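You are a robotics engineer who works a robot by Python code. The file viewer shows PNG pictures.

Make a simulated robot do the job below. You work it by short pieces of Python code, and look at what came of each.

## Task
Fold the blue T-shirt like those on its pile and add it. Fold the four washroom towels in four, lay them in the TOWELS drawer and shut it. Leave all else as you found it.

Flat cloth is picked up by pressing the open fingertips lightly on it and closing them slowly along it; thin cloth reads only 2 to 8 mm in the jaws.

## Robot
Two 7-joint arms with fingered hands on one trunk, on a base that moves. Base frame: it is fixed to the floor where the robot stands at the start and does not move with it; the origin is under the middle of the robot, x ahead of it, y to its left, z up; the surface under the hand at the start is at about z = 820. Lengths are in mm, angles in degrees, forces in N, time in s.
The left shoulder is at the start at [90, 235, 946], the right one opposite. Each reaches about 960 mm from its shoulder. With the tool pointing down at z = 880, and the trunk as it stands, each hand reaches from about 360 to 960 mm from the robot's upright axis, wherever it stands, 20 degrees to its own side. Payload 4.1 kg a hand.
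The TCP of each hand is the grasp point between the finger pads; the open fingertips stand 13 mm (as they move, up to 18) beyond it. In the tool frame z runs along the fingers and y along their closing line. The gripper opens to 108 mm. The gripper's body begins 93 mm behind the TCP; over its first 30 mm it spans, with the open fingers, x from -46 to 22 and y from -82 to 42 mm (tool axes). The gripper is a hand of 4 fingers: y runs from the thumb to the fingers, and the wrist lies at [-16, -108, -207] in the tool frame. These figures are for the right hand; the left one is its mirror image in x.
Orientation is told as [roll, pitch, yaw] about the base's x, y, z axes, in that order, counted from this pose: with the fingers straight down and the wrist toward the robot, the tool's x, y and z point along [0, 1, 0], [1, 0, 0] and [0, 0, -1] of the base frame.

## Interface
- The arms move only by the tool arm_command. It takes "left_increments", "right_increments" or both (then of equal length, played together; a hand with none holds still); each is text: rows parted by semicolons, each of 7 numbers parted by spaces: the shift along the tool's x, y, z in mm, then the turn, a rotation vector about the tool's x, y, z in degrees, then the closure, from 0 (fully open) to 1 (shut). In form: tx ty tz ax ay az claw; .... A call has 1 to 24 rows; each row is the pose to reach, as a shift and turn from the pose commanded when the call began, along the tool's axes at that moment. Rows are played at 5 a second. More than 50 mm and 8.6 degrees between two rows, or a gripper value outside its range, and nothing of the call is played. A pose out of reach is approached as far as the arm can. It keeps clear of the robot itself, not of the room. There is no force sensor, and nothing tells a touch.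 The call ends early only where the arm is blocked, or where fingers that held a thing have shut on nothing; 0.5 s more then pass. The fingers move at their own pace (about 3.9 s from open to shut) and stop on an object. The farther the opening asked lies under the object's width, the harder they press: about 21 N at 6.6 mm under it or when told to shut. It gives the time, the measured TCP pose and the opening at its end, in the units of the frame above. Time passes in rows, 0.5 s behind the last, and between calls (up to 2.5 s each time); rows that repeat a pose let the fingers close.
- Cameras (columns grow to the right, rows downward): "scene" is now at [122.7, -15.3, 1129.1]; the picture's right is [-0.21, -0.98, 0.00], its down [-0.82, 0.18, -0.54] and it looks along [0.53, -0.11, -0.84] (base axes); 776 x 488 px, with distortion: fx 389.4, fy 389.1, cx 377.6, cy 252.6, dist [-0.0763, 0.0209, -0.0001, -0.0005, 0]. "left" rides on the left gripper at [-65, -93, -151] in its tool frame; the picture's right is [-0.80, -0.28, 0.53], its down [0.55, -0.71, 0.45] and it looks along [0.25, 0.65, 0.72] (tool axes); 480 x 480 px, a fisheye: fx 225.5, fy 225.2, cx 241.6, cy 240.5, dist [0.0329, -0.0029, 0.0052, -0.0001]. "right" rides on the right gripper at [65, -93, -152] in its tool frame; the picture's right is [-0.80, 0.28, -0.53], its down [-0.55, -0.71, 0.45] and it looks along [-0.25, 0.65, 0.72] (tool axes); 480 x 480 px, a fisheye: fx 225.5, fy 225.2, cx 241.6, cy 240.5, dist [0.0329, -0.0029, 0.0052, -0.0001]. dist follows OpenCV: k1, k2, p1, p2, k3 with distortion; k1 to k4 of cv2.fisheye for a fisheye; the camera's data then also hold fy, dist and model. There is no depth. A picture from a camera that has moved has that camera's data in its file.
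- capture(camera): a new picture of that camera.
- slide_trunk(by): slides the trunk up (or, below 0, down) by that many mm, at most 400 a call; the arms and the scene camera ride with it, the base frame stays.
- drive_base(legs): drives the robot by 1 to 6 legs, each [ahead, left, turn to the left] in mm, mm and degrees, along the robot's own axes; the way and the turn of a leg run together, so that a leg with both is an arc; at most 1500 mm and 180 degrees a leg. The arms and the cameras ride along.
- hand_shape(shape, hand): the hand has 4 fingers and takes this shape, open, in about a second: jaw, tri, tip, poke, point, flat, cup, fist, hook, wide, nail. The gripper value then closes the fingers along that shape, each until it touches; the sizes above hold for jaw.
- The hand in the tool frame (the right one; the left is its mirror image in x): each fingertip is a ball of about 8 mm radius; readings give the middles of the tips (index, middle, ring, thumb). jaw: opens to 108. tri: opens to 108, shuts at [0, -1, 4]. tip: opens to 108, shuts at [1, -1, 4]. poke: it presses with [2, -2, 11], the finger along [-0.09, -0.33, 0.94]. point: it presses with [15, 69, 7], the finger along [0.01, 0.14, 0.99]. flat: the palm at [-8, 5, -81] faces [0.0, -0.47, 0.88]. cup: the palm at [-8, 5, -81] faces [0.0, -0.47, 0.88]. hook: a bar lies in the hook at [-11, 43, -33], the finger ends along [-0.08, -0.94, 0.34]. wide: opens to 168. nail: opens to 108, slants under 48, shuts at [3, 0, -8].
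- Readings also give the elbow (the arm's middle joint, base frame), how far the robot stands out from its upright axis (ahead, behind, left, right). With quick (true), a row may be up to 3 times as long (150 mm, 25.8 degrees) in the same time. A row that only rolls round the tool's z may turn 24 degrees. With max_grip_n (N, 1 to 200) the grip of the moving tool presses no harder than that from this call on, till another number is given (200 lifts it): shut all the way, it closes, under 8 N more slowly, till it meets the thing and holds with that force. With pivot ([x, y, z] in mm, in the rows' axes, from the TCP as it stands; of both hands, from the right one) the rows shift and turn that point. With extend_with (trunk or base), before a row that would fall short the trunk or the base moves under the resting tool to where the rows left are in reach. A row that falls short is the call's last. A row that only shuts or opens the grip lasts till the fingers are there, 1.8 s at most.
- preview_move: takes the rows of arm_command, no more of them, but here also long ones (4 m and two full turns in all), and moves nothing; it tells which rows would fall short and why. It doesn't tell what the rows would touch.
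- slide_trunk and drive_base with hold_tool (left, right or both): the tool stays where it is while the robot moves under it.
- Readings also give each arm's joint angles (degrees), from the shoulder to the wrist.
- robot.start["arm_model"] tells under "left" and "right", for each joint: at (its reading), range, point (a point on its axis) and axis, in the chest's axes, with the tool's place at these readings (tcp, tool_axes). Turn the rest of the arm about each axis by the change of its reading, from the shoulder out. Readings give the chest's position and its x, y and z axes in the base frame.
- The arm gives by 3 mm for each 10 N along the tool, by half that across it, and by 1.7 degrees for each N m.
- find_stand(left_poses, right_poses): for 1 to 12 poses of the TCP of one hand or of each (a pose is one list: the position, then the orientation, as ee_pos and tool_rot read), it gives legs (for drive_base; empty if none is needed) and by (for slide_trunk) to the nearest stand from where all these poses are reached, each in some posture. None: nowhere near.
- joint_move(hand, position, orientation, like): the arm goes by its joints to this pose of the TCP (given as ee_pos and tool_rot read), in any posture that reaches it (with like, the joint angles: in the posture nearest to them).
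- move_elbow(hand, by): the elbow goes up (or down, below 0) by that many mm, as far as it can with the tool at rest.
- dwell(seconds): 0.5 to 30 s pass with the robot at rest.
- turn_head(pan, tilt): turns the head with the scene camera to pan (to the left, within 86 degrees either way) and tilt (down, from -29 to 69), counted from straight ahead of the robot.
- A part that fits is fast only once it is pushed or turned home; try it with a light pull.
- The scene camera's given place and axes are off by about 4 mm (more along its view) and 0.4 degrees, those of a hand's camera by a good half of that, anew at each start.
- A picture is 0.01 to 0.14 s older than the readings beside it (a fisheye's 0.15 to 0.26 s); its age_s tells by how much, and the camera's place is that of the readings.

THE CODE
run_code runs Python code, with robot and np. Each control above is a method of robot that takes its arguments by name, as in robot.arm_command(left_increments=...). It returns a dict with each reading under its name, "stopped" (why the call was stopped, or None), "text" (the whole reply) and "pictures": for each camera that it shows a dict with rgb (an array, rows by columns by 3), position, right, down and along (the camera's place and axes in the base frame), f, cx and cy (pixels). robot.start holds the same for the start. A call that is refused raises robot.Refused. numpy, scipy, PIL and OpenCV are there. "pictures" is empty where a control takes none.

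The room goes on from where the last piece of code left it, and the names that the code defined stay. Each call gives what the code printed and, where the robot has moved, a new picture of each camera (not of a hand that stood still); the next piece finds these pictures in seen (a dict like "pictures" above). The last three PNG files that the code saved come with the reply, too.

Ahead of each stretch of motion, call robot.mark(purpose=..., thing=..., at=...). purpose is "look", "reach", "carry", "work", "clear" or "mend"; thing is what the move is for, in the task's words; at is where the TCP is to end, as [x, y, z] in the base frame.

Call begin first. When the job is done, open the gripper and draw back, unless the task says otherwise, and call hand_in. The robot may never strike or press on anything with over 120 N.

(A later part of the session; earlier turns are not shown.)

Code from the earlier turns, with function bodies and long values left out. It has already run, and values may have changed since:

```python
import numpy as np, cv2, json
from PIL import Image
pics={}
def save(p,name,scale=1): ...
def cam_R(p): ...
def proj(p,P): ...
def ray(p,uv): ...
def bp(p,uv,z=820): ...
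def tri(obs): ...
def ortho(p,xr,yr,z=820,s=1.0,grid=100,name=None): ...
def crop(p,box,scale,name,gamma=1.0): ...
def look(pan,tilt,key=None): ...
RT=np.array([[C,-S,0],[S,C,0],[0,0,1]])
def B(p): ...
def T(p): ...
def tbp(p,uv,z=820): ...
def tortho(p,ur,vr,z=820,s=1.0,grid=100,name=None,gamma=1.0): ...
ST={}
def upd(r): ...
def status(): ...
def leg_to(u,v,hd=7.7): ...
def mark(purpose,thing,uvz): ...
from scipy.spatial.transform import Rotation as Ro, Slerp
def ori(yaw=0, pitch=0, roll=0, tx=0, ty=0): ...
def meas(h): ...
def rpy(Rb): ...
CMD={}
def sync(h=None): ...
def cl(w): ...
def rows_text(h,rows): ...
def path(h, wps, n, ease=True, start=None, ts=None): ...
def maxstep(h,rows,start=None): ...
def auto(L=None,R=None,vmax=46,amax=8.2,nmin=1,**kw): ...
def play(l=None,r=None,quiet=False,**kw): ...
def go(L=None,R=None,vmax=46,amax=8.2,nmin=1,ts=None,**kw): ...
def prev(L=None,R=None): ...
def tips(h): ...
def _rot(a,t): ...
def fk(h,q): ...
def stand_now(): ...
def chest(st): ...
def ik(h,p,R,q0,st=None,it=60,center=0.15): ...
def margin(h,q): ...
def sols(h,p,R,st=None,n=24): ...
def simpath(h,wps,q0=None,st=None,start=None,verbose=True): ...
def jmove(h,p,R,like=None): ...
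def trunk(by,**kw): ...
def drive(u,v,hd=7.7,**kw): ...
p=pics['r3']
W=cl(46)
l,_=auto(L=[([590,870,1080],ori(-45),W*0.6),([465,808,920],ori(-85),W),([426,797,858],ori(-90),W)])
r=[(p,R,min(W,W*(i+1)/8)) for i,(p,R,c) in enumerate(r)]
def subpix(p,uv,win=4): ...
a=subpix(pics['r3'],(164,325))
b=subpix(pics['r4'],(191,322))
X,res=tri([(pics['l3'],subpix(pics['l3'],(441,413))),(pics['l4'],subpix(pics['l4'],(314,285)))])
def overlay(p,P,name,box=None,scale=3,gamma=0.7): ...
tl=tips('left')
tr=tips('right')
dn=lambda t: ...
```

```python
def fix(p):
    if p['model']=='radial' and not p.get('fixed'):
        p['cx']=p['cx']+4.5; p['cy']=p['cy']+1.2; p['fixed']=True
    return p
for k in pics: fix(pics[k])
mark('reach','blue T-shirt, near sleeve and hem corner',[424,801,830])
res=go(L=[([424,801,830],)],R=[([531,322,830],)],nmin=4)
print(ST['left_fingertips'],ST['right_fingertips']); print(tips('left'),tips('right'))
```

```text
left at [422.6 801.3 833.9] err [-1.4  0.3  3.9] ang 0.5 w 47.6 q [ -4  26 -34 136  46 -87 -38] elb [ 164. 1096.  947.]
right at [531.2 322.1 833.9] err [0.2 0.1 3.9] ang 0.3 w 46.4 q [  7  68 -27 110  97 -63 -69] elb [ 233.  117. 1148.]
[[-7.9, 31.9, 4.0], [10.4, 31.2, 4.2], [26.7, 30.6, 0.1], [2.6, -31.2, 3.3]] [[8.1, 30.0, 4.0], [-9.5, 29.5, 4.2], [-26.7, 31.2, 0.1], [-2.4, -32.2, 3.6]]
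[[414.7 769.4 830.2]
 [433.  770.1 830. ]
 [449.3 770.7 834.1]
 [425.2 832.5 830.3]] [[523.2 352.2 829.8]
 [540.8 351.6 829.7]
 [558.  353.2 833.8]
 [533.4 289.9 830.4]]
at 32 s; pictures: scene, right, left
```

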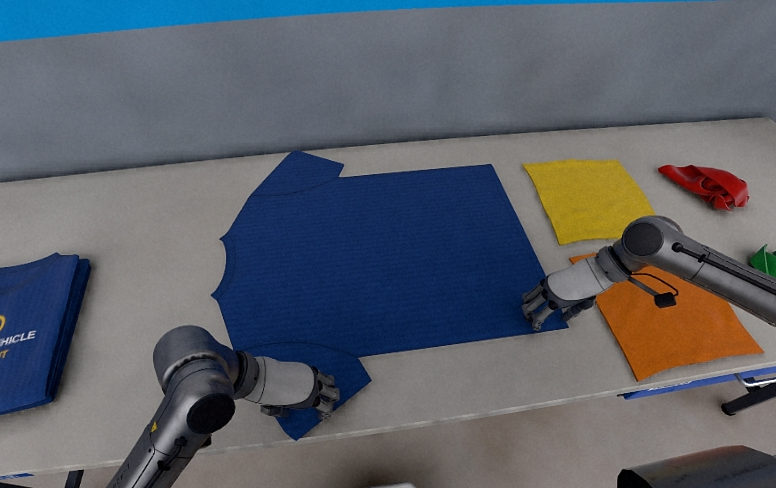

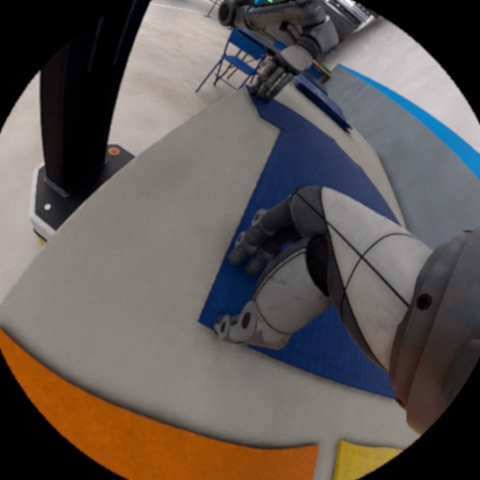

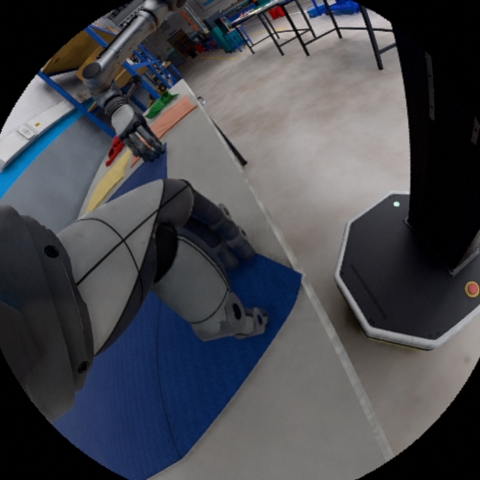

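```python
def close_rows(h,z=None,n=9,shift=(0,0,0),c1=1.0):
    p,R,c=CMD[h]; p=p.copy()
    if z is not None: p[2]=z
    return [(p+np.array(shift,float)*min(1,(i+1)/(n-1)),R,c+(c1-c)*min(1,(i+1)/(n-1))) for i in range(n)]
mark('work','pinch the blue T-shirt',[424,801,832])
res=play(close_rows('left',831.5,10),close_rows('right',831.5,10))
print(ST['left_fingertips'],ST['right_fingertips'])
def cap(c):
    return fix(robot.capture(camera=c)['pictures'][c])
def handviews(name='a.png',hs=('left','right'),scale=3.5,gamma=0.65):
    ims=[]
    for h in hs:
        p=cap(h); box=(160,170,380,400) if h=='left' else (100,170,320,400)
        a=(255*(p['rgb'][box[1]:box[3],box[0]:box[2]]/255.)**gamma).astype(np.uint8)
        ims.append(cv2.resize(a,None,fx=scale,fy=scale,interpolation=cv2.INTER_CUBIC))
    Image.fromarray(np.hstack(ims)).save(name)
handviews()
```

```text
left at [422.4 801.7 833.9] err [-1.6  0.7  2.4] ang 0.2 w 7.2 q [ -4  26 -34 136  46 -88 -38] elb [ 165. 1096.  947.]
right at [530.9 322.6 832.9] err [-0.1  0.6  1.4] ang 0.2 w 10.8 q [  7  68 -27 110  97 -63 -69] elb [ 233.  117. 1147.]
[[-8.1, 11.0, 4.6], [9.9, 7.3, 0.4], [26.9, 8.0, 0.2], [-2.9, 2.6, -2.1]] [[8.2, 12.2, 3.0], [-10.6, 11.9, 3.1], [-26.8, 8.4, 0.2], [2.7, -3.9, 0.5]]
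at 34 s; pictures: scene, right, left, a.png
```

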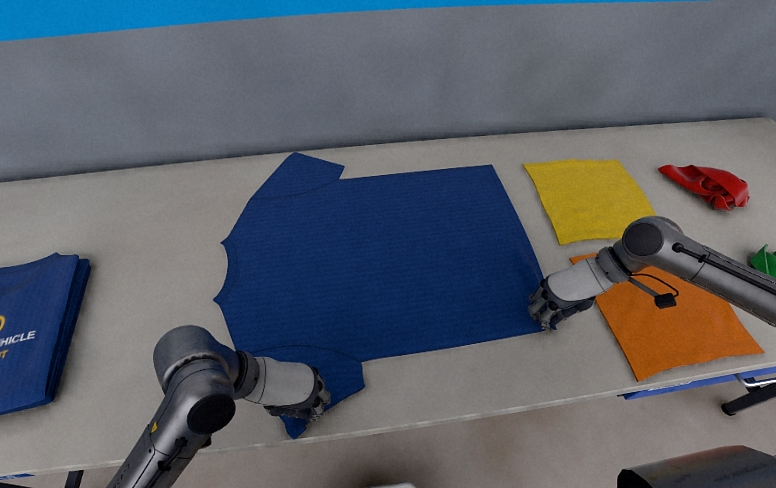

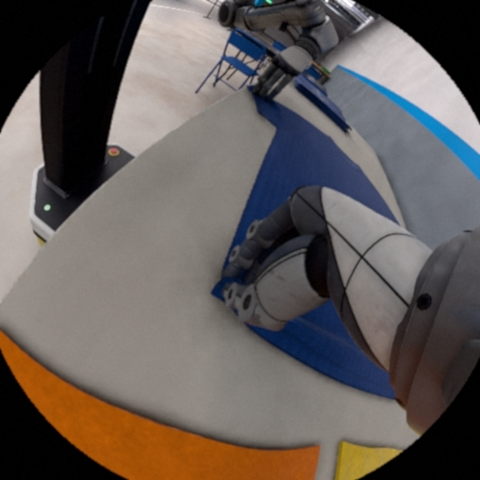

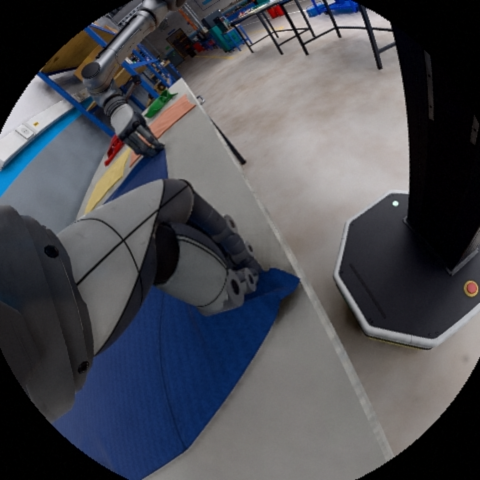

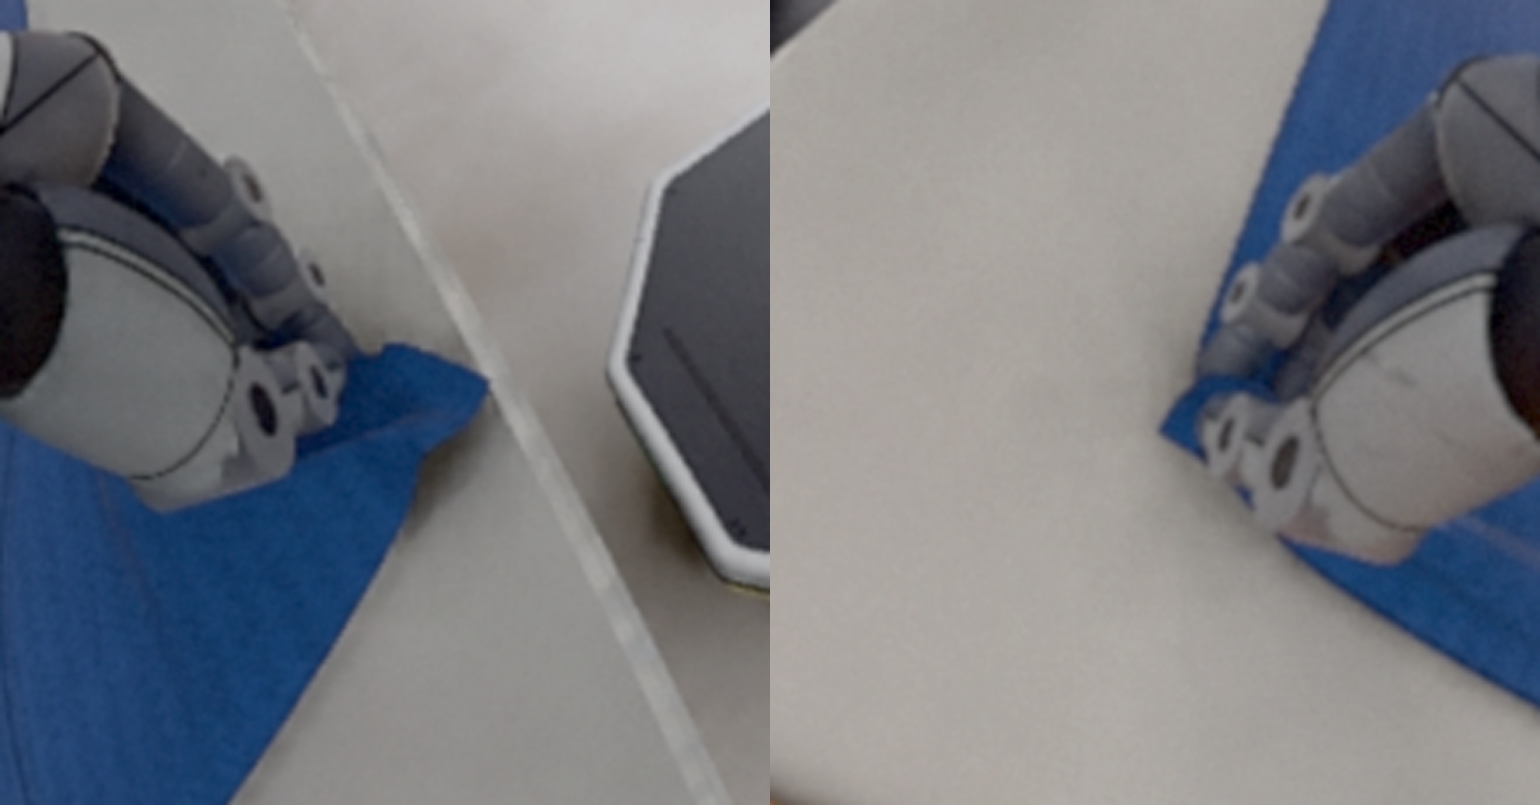

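```python
def arc(h,p1,H,n,a0=0,a1=180,p0=None,R1=None,Rs=None):
    p0=np.array(CMD[h][0] if p0 is None else p0,float); p1=np.array(p1,float); R=CMD[h][1] if Rs is None else Rs; c=CMD[h][2]; out=[]
    sl=Slerp([0,1],Ro.from_matrix(np.array([R,R if R1 is None else R1])))
    for a in np.linspace(a0,a1,n+1)[1:]:
        s=a/180.; f=0.55*(1-np.cos(np.pi*s))/2+0.45*s
        out.append((p0+(p1-p0)*f+[0,0,H*np.sin(np.pi*s)],sl(s).as_matrix(),c))
    return out
PL0=CMD['left'][0].copy(); PR0=CMD['right'][0].copy()
PL1=[826,801,846]; PR1=[716,326,846]
mark('work','fold the near side of the blue T-shirt',[626,801,1005])
res=play(arc('left',PL1,172,10,0,90),arc('right',PR1,74,10,0,90))
p=cap('scene'); tortho(p,(350,1200),(100,1100),name='a.png',gamma=0.6,s=1.3)
```

```text
STOPPED stopped in row 5 (left hand): the held thing left the tool; the commanded pose is now the measured one
time_s: 36.1
left_ee_pos: [383.6, 860.8, 952.8]
left_tool_rot: [0.0, -0.1, -82.4]
left_grip_width: 0.0
left_shape: jaw
left_fingertips: [[-9.4, 6.8, 4.0], [9.3, 2.3, 3.4], [27.1, 3.9, -0.7], [-1.6, -1.2, 1.8]]
left_joint angles: [15.0, 28.1, -26.2, 139.8, 62.6, -97.8, -23.0]
left_elbow: [145.0, 1136.0, 975.0]
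right_ee_pos: [515.8, 395.2, 884.9]
right_tool_rot: [0.0, 0.0, 97.4]
right_grip_width: 6.8
right_shape: jaw
right_fingertips: [[9.4, 10.6, 3.3], [-10.4, 9.4, 4.0], [-26.9, 7.1, -1.0], [1.9, -4.1, 1.1]]
right_joint angles: [12.6, 69.8, -25.2, 110.5, 100.8, -67.6, -65.9]
right_elbow: [239.0, 148.0, 1166.0]
left joints allow a turn about the tool's z of: [220.0, -40.0]
right joints allow a turn about the tool's z of: [190.0, -150.0]
trunk travel left (down, up): [-806.0, 134.0]
robot x, y, heading: [2.5, 710.1, 8.1]
stands out: [530.0, 290.0, 480.0, 670.0]
chest position: [5.3, 709.1, 1298.9]
chest axes: [[0.9901, 0.1401, -0.0022], [-0.1401, 0.9901, 0.0012], [0.0024, -0.0009, 1.0]]
head pan, tilt: [-7.9, 52.1]
stopped in row 5 (left hand): the held thing left the tool; the commanded pose is now the measured one
left at [495.5 801.6 952.8] err [0. 0. 0.] ang 0.0 w 0.0 q [ 15  28 -26 140  63 -98 -23] elb [ 296. 1106.  975.]
right at [564.1 322.5 884.9] err [0. 0. 0.] ang 0.0 w 6.8 q [ 13  70 -25 110 101 -68 -66] elb [ 257.  115. 1166.]
at 36 s; pictures: scene, right, left, a.png
```

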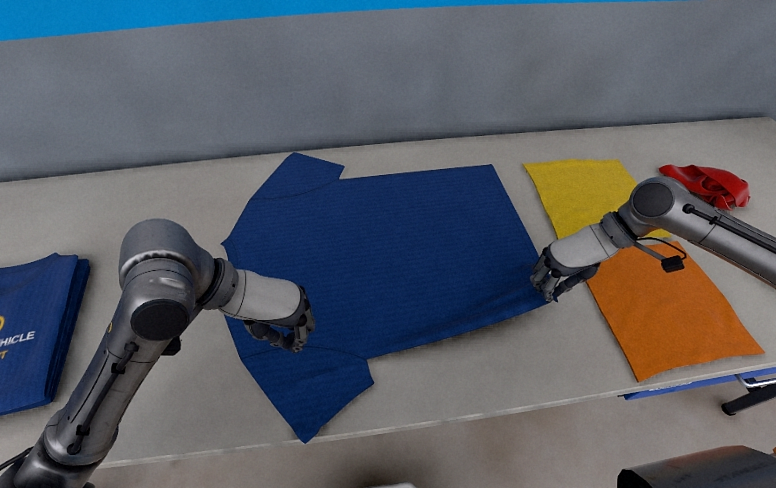

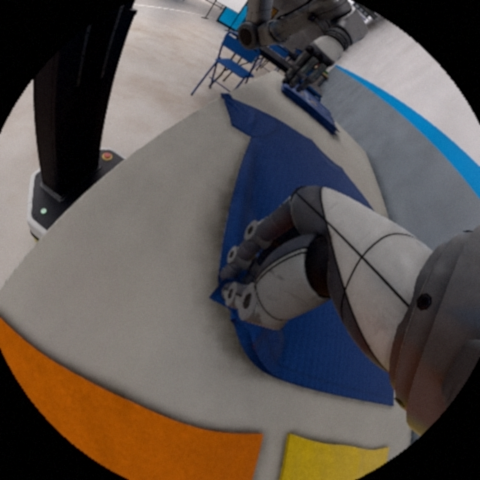

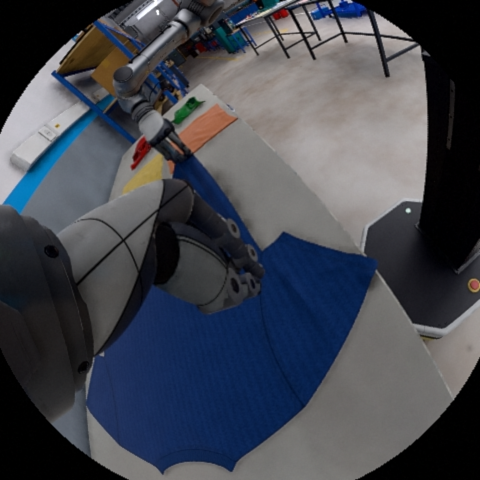

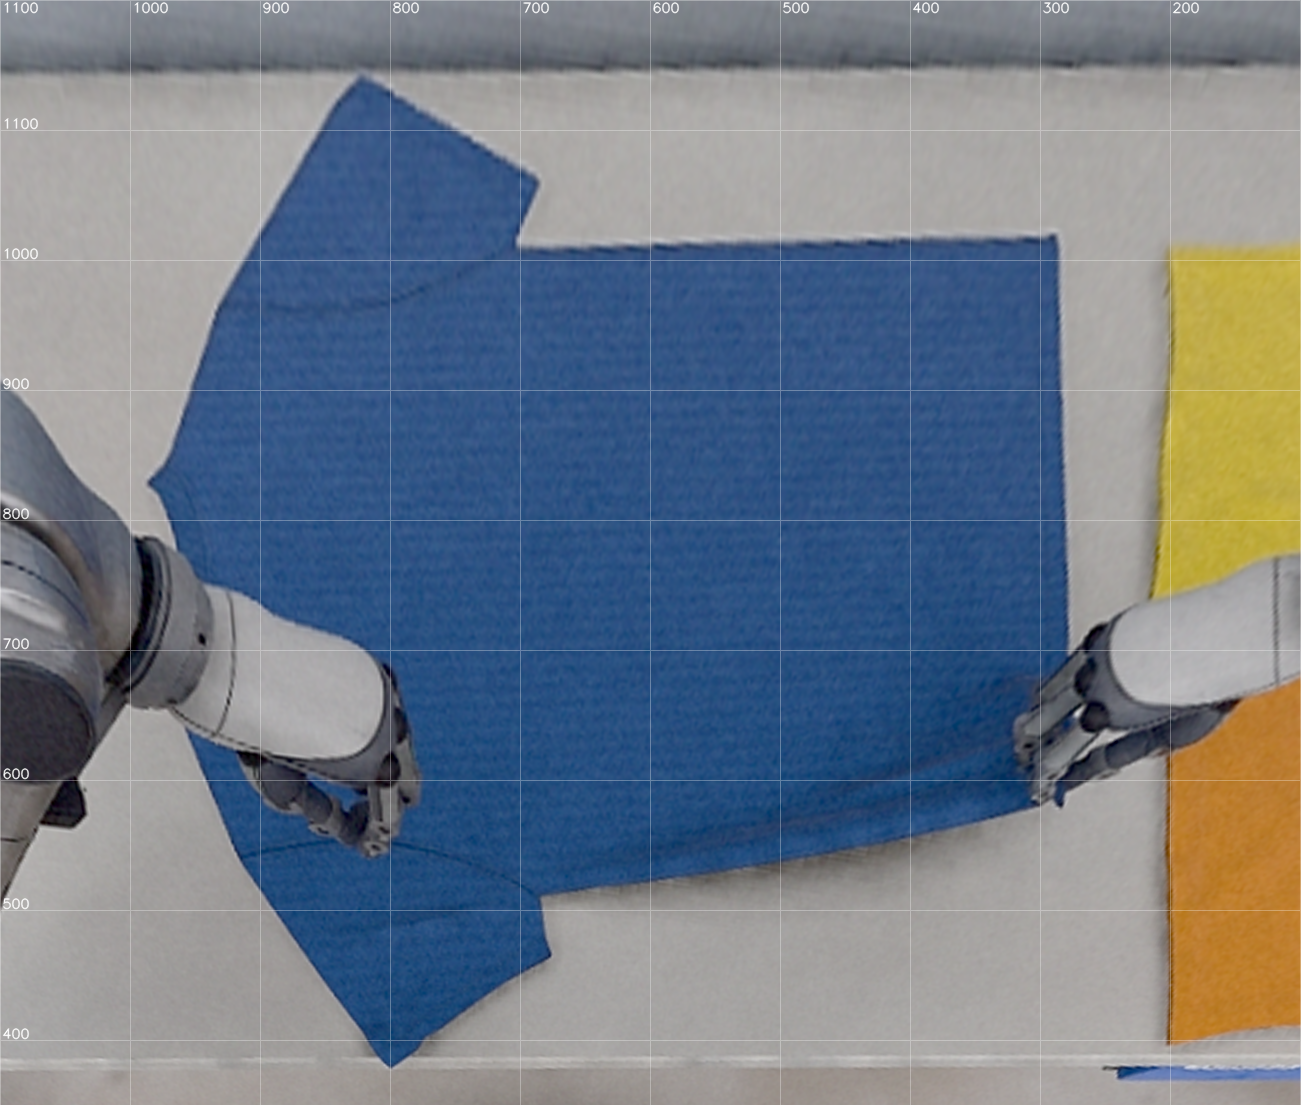

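```python
mark('mend','blue T-shirt, near sleeve',[437,792,830])
W=cl(62)
l=path('left',[([455,795,900],ori(-90),W),([438,792,850],ori(-90),W)],11)
l=[(p,R,W) for p,R,c in l]
l+=path('left',[([438,792,830.5],)],4,start=l[-1])
res=play(l)
print(ST['left_fingertips'],tips('left'))
handviews(hs=('left',))
```

```text
left at [438.7 791.7 834. ] err [ 0.7 -0.3  3.5] ang 0.3 w 58.4 q [  0  27 -36 134  47 -85 -36] elb [ 190. 1102.  951.]
[[-9.2, 38.2, 5.3], [10.1, 37.0, 4.0], [26.7, 35.4, -0.4], [2.9, -35.2, 2.5]] [[429.5 753.4 828.9]
 [448.8 754.6 830.2]
 [465.4 756.2 834.6]
 [441.7 826.8 831.3]]
at 40 s; pictures: scene, left, a.png
```

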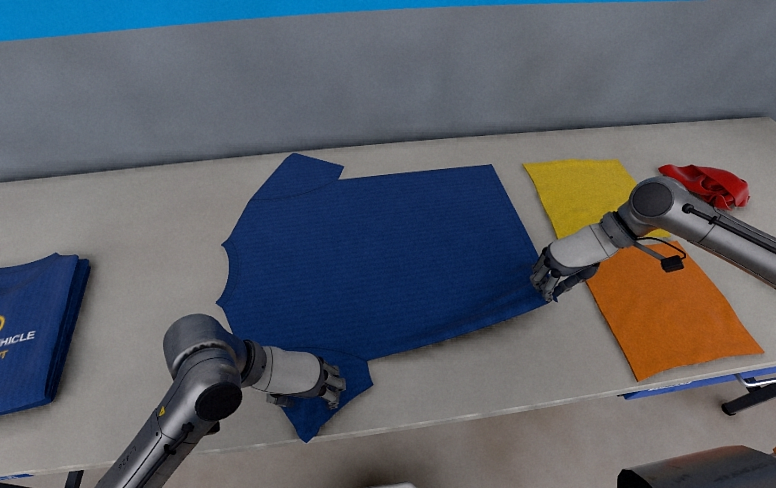

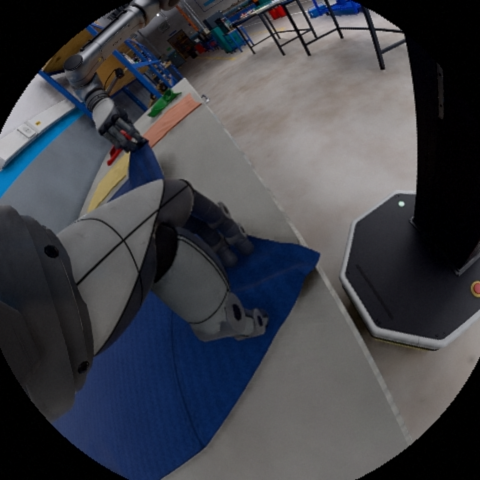

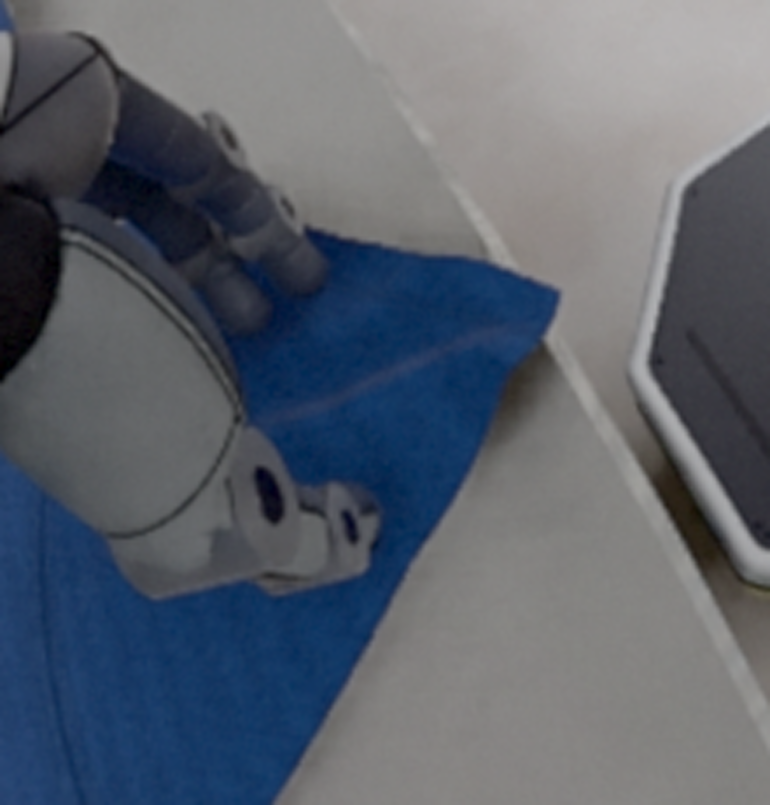

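```python
res=play(close_rows('left',831.5,16))
print(ST['left_fingertips'])
handviews(hs=('left',))
```

```text
left at [438.7 791.5 833.6] err [ 0.7 -0.5  2.1] ang 0.3 w 12.0 q [  0  27 -36 134  47 -85 -36] elb [ 190. 1102.  950.]
[[-8.3, 13.8, 4.4], [8.5, 14.8, 4.2], [27.2, 11.6, 1.3], [-2.2, -4.5, -0.4]]
at 45 s; pictures: scene, left, a.png
```

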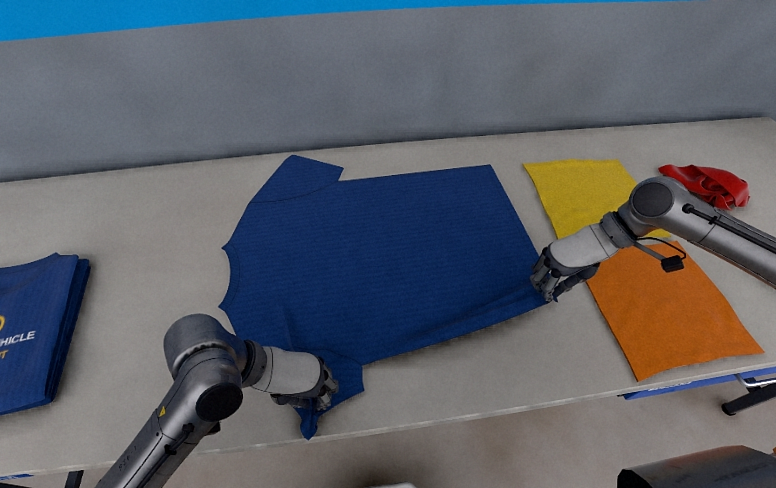

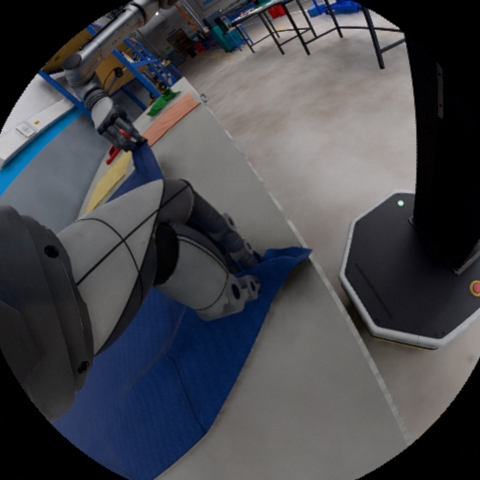

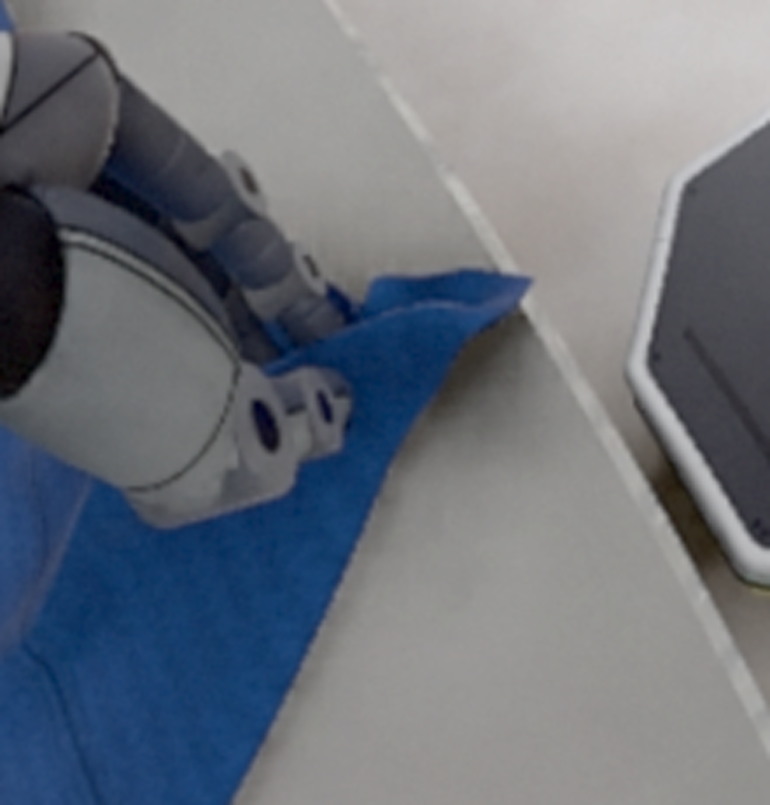

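```python
PL0=CMD['left'][0].copy(); PL1=[790,797,848]; PR1=[724,326,846]
mark('work','fold the near side of the blue T-shirt',[614,795,990])
l=arc('left',PL1,150,12,0,90)
r=arc('right',PR1,74,6,45,90,p0=PR0,Rs=ori(90))
r=[tuple(CMD['right'])]*6+r
res=play(l,r)
p=cap('scene'); tortho(p,(350,1200),(100,1100),name='a.png',gamma=0.6,s=1.3)
```

```text
left at [614.3 794.8 989.9] err [0.3 0.3 0.1] ang 0.2 w 12.0 q [ 32  29 -25 122  71 -95 -26] elb [ 399. 1096. 1029.]
right at [627.4 324.6 913. ] err [-0.1  0.6  0.2] ang 0.2 w 6.8 q [ 23  66 -27 102 102 -74 -66] elb [ 308.  132. 1162.]
at 49 s; pictures: scene, right, left, a.png
```

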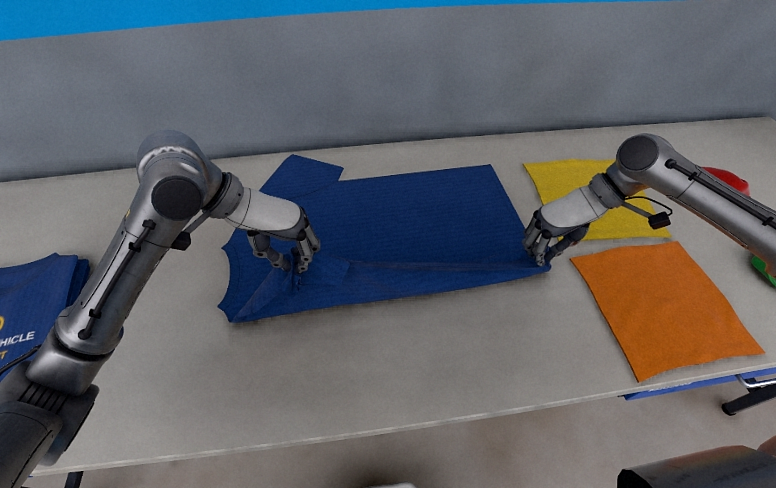

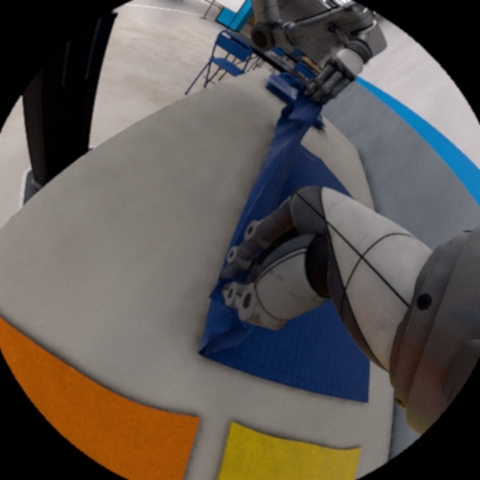

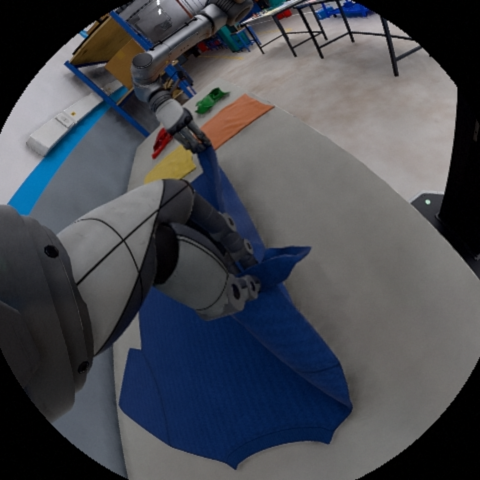

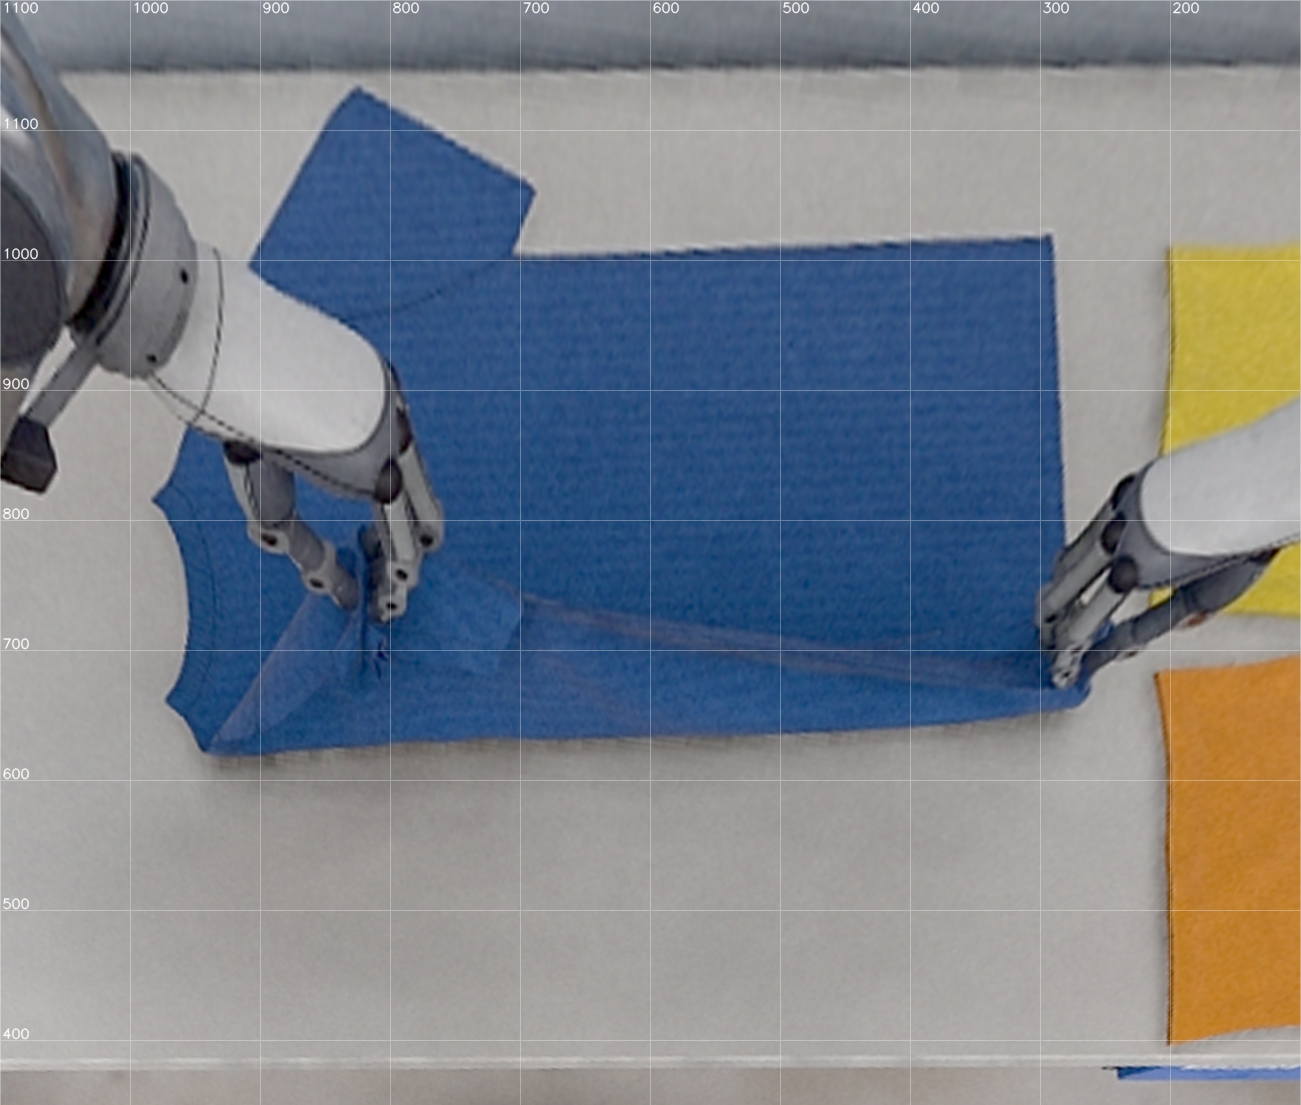

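```python
L=[([690,797,945],ori(-90,14)),([748,797,858],ori(-90,25))]
R=[([670,326,895],ori(90,12)),([702,326,854],ori(90,22))]
prev(L,R)
mark('work','fold the near side of the blue T-shirt',[748,797,858])
res=go(L,R,vmax=22)
p=cap('scene'); tortho(p,(350,1200),(100,1100),name='a.png',gamma=0.6,s=1.3,z=825)
handviews('b.png')
```

```text
every row is in reach
left fingertips at the last pose, as now bent (base frame): [[628.0, 875.0, 857.0], [644.0, 877.0, 849.0], [660.0, 882.0, 845.0], [632.0, 894.0, 858.0]]
right fingertips at the last pose, as now bent (base frame): [[641.0, 427.0, 854.0], [659.0, 428.0, 846.0], [676.0, 428.0, 844.0], [651.0, 413.0, 854.0]]
left at [750.1 797.  857. ] err [ 2.1 -0.  -1. ] ang 0.3 w 12.0 q [ 56  15 -30  43  82 -94 -59] elb [ 516.  968. 1117.]
right at [701.8 326.1 853.6] err [-0.2  0.1 -0.4] ang 0.2 w 6.4 q [ 48  44 -39  50 101 -97 -76] elb [ 463.  258. 1142.]
at 52 s; pictures: scene, right, left, a.png, b.png
```

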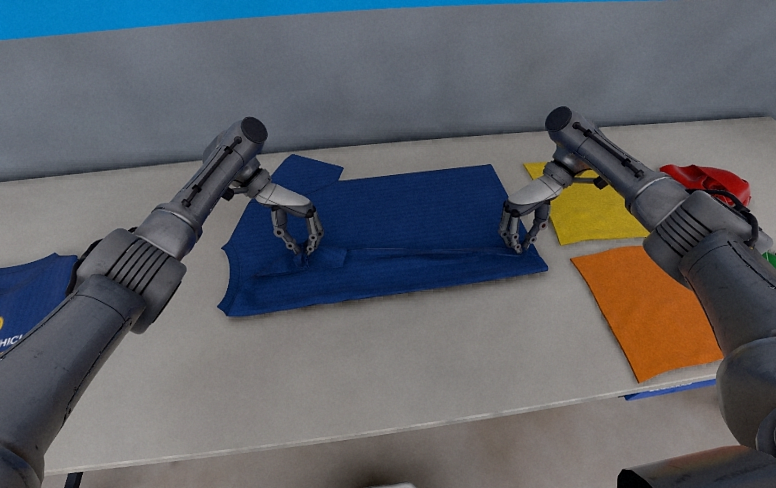

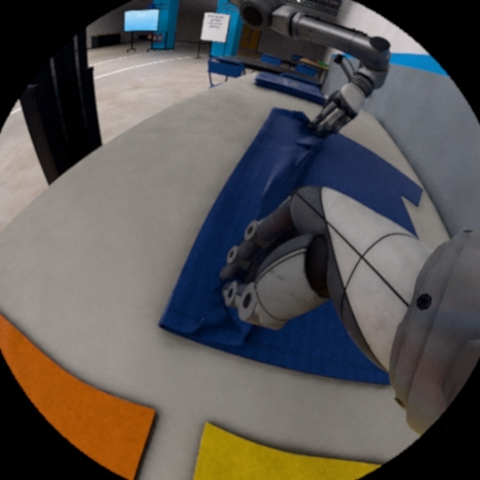

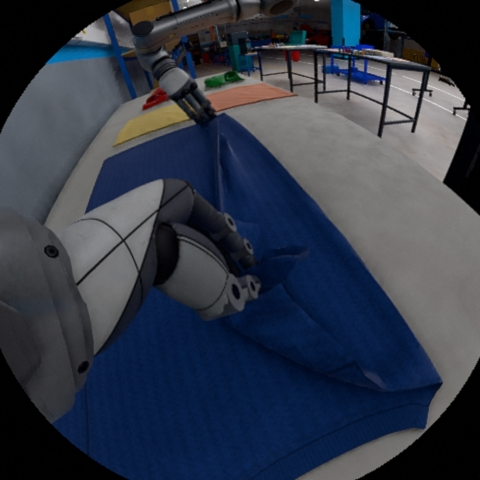

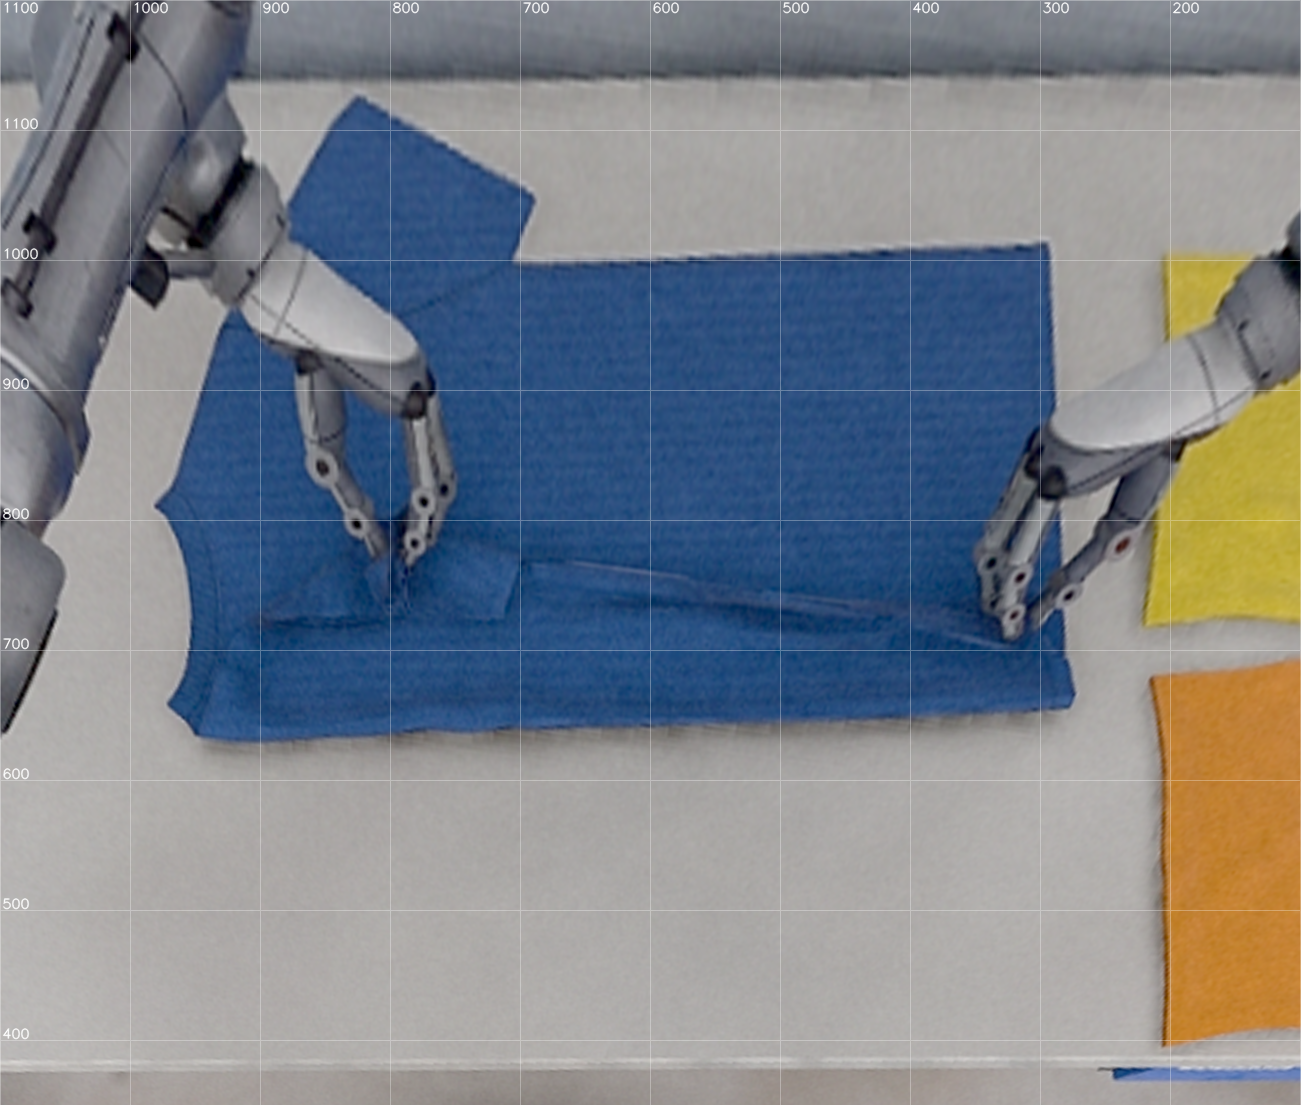

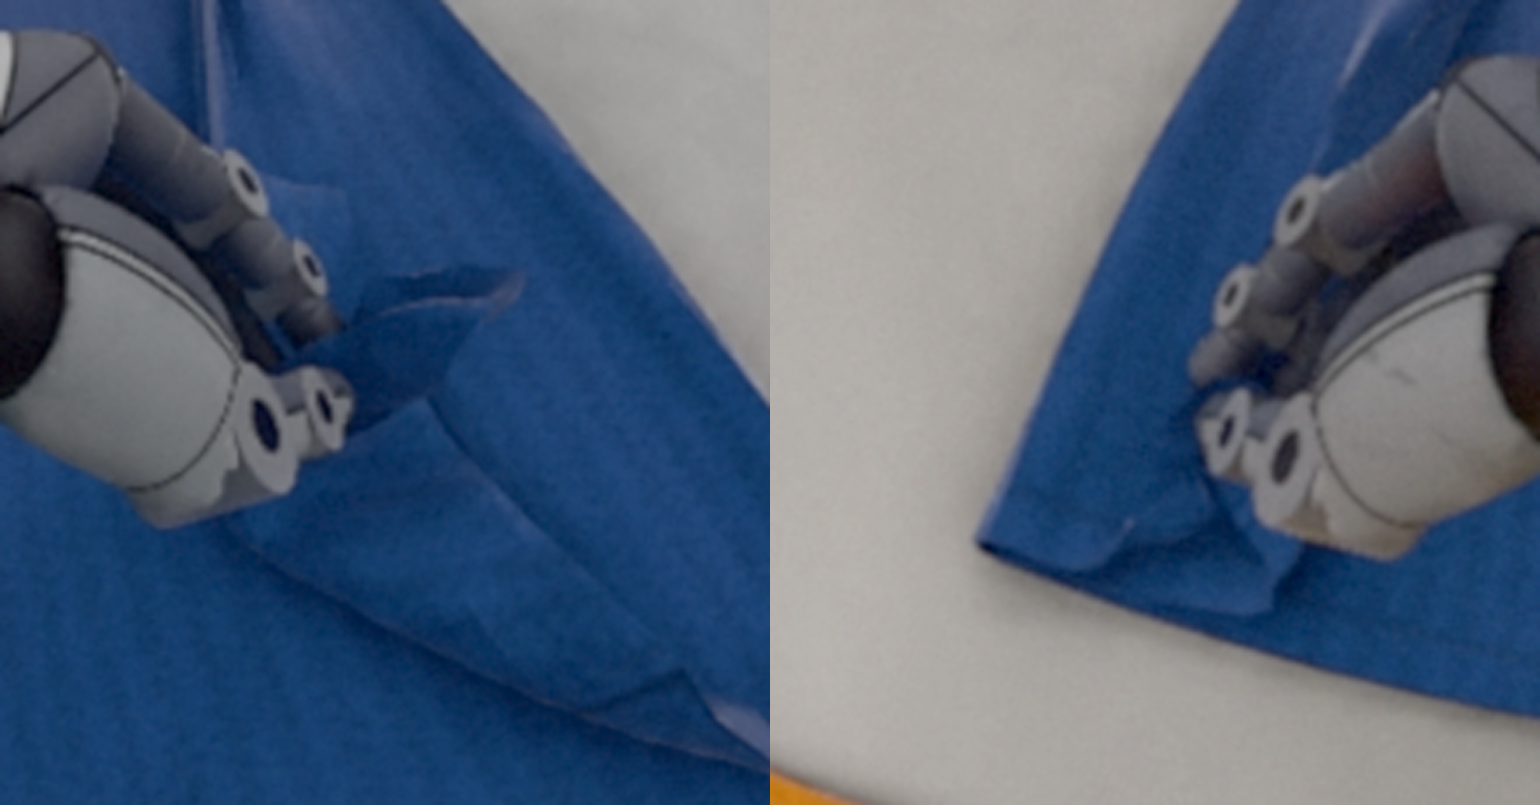

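```python
mark('work','fold the near side of the blue T-shirt',[696,797,856])
L=[([715,797,900],ori(-90,30)),([696,797,858],ori(-90,36))]
R=[([672,326,880],ori(90,28)),([656,326,855],ori(90,34))]
prev(L,R)
res=go(L,R,vmax=14)
p=cap('scene'); tortho(p,(550,1150),(200,1050),name='a.png',gamma=0.55,s=1.8,z=825,grid=50)
handviews('b.png')
```

```text
every row is in reach
left fingertips at the last pose, as now bent (base frame): [[576.0, 868.0, 859.0], [591.0, 870.0, 848.0], [606.0, 875.0, 841.0], [581.0, 887.0, 858.0]]
right fingertips at the last pose, as now bent (base frame): [[595.0, 421.0, 857.0], [611.0, 422.0, 846.0], [628.0, 420.0, 840.0], [605.0, 407.0, 855.0]]
left at [697.5 797.1 857.3] err [ 1.5  0.1 -0.7] ang 0.1 w 12.0 q [  52   15  -28   49   85 -101  -49] elb [ 499.  980. 1092.]
right at [656.8 326.4 854.5] err [ 0.8  0.4 -0.5] ang 0.2 w 6.4 q [  47   43  -40   49  104 -105  -70] elb [ 459.  261. 1134.]
at 55 s; pictures: scene, right, left, a.png, b.png
```

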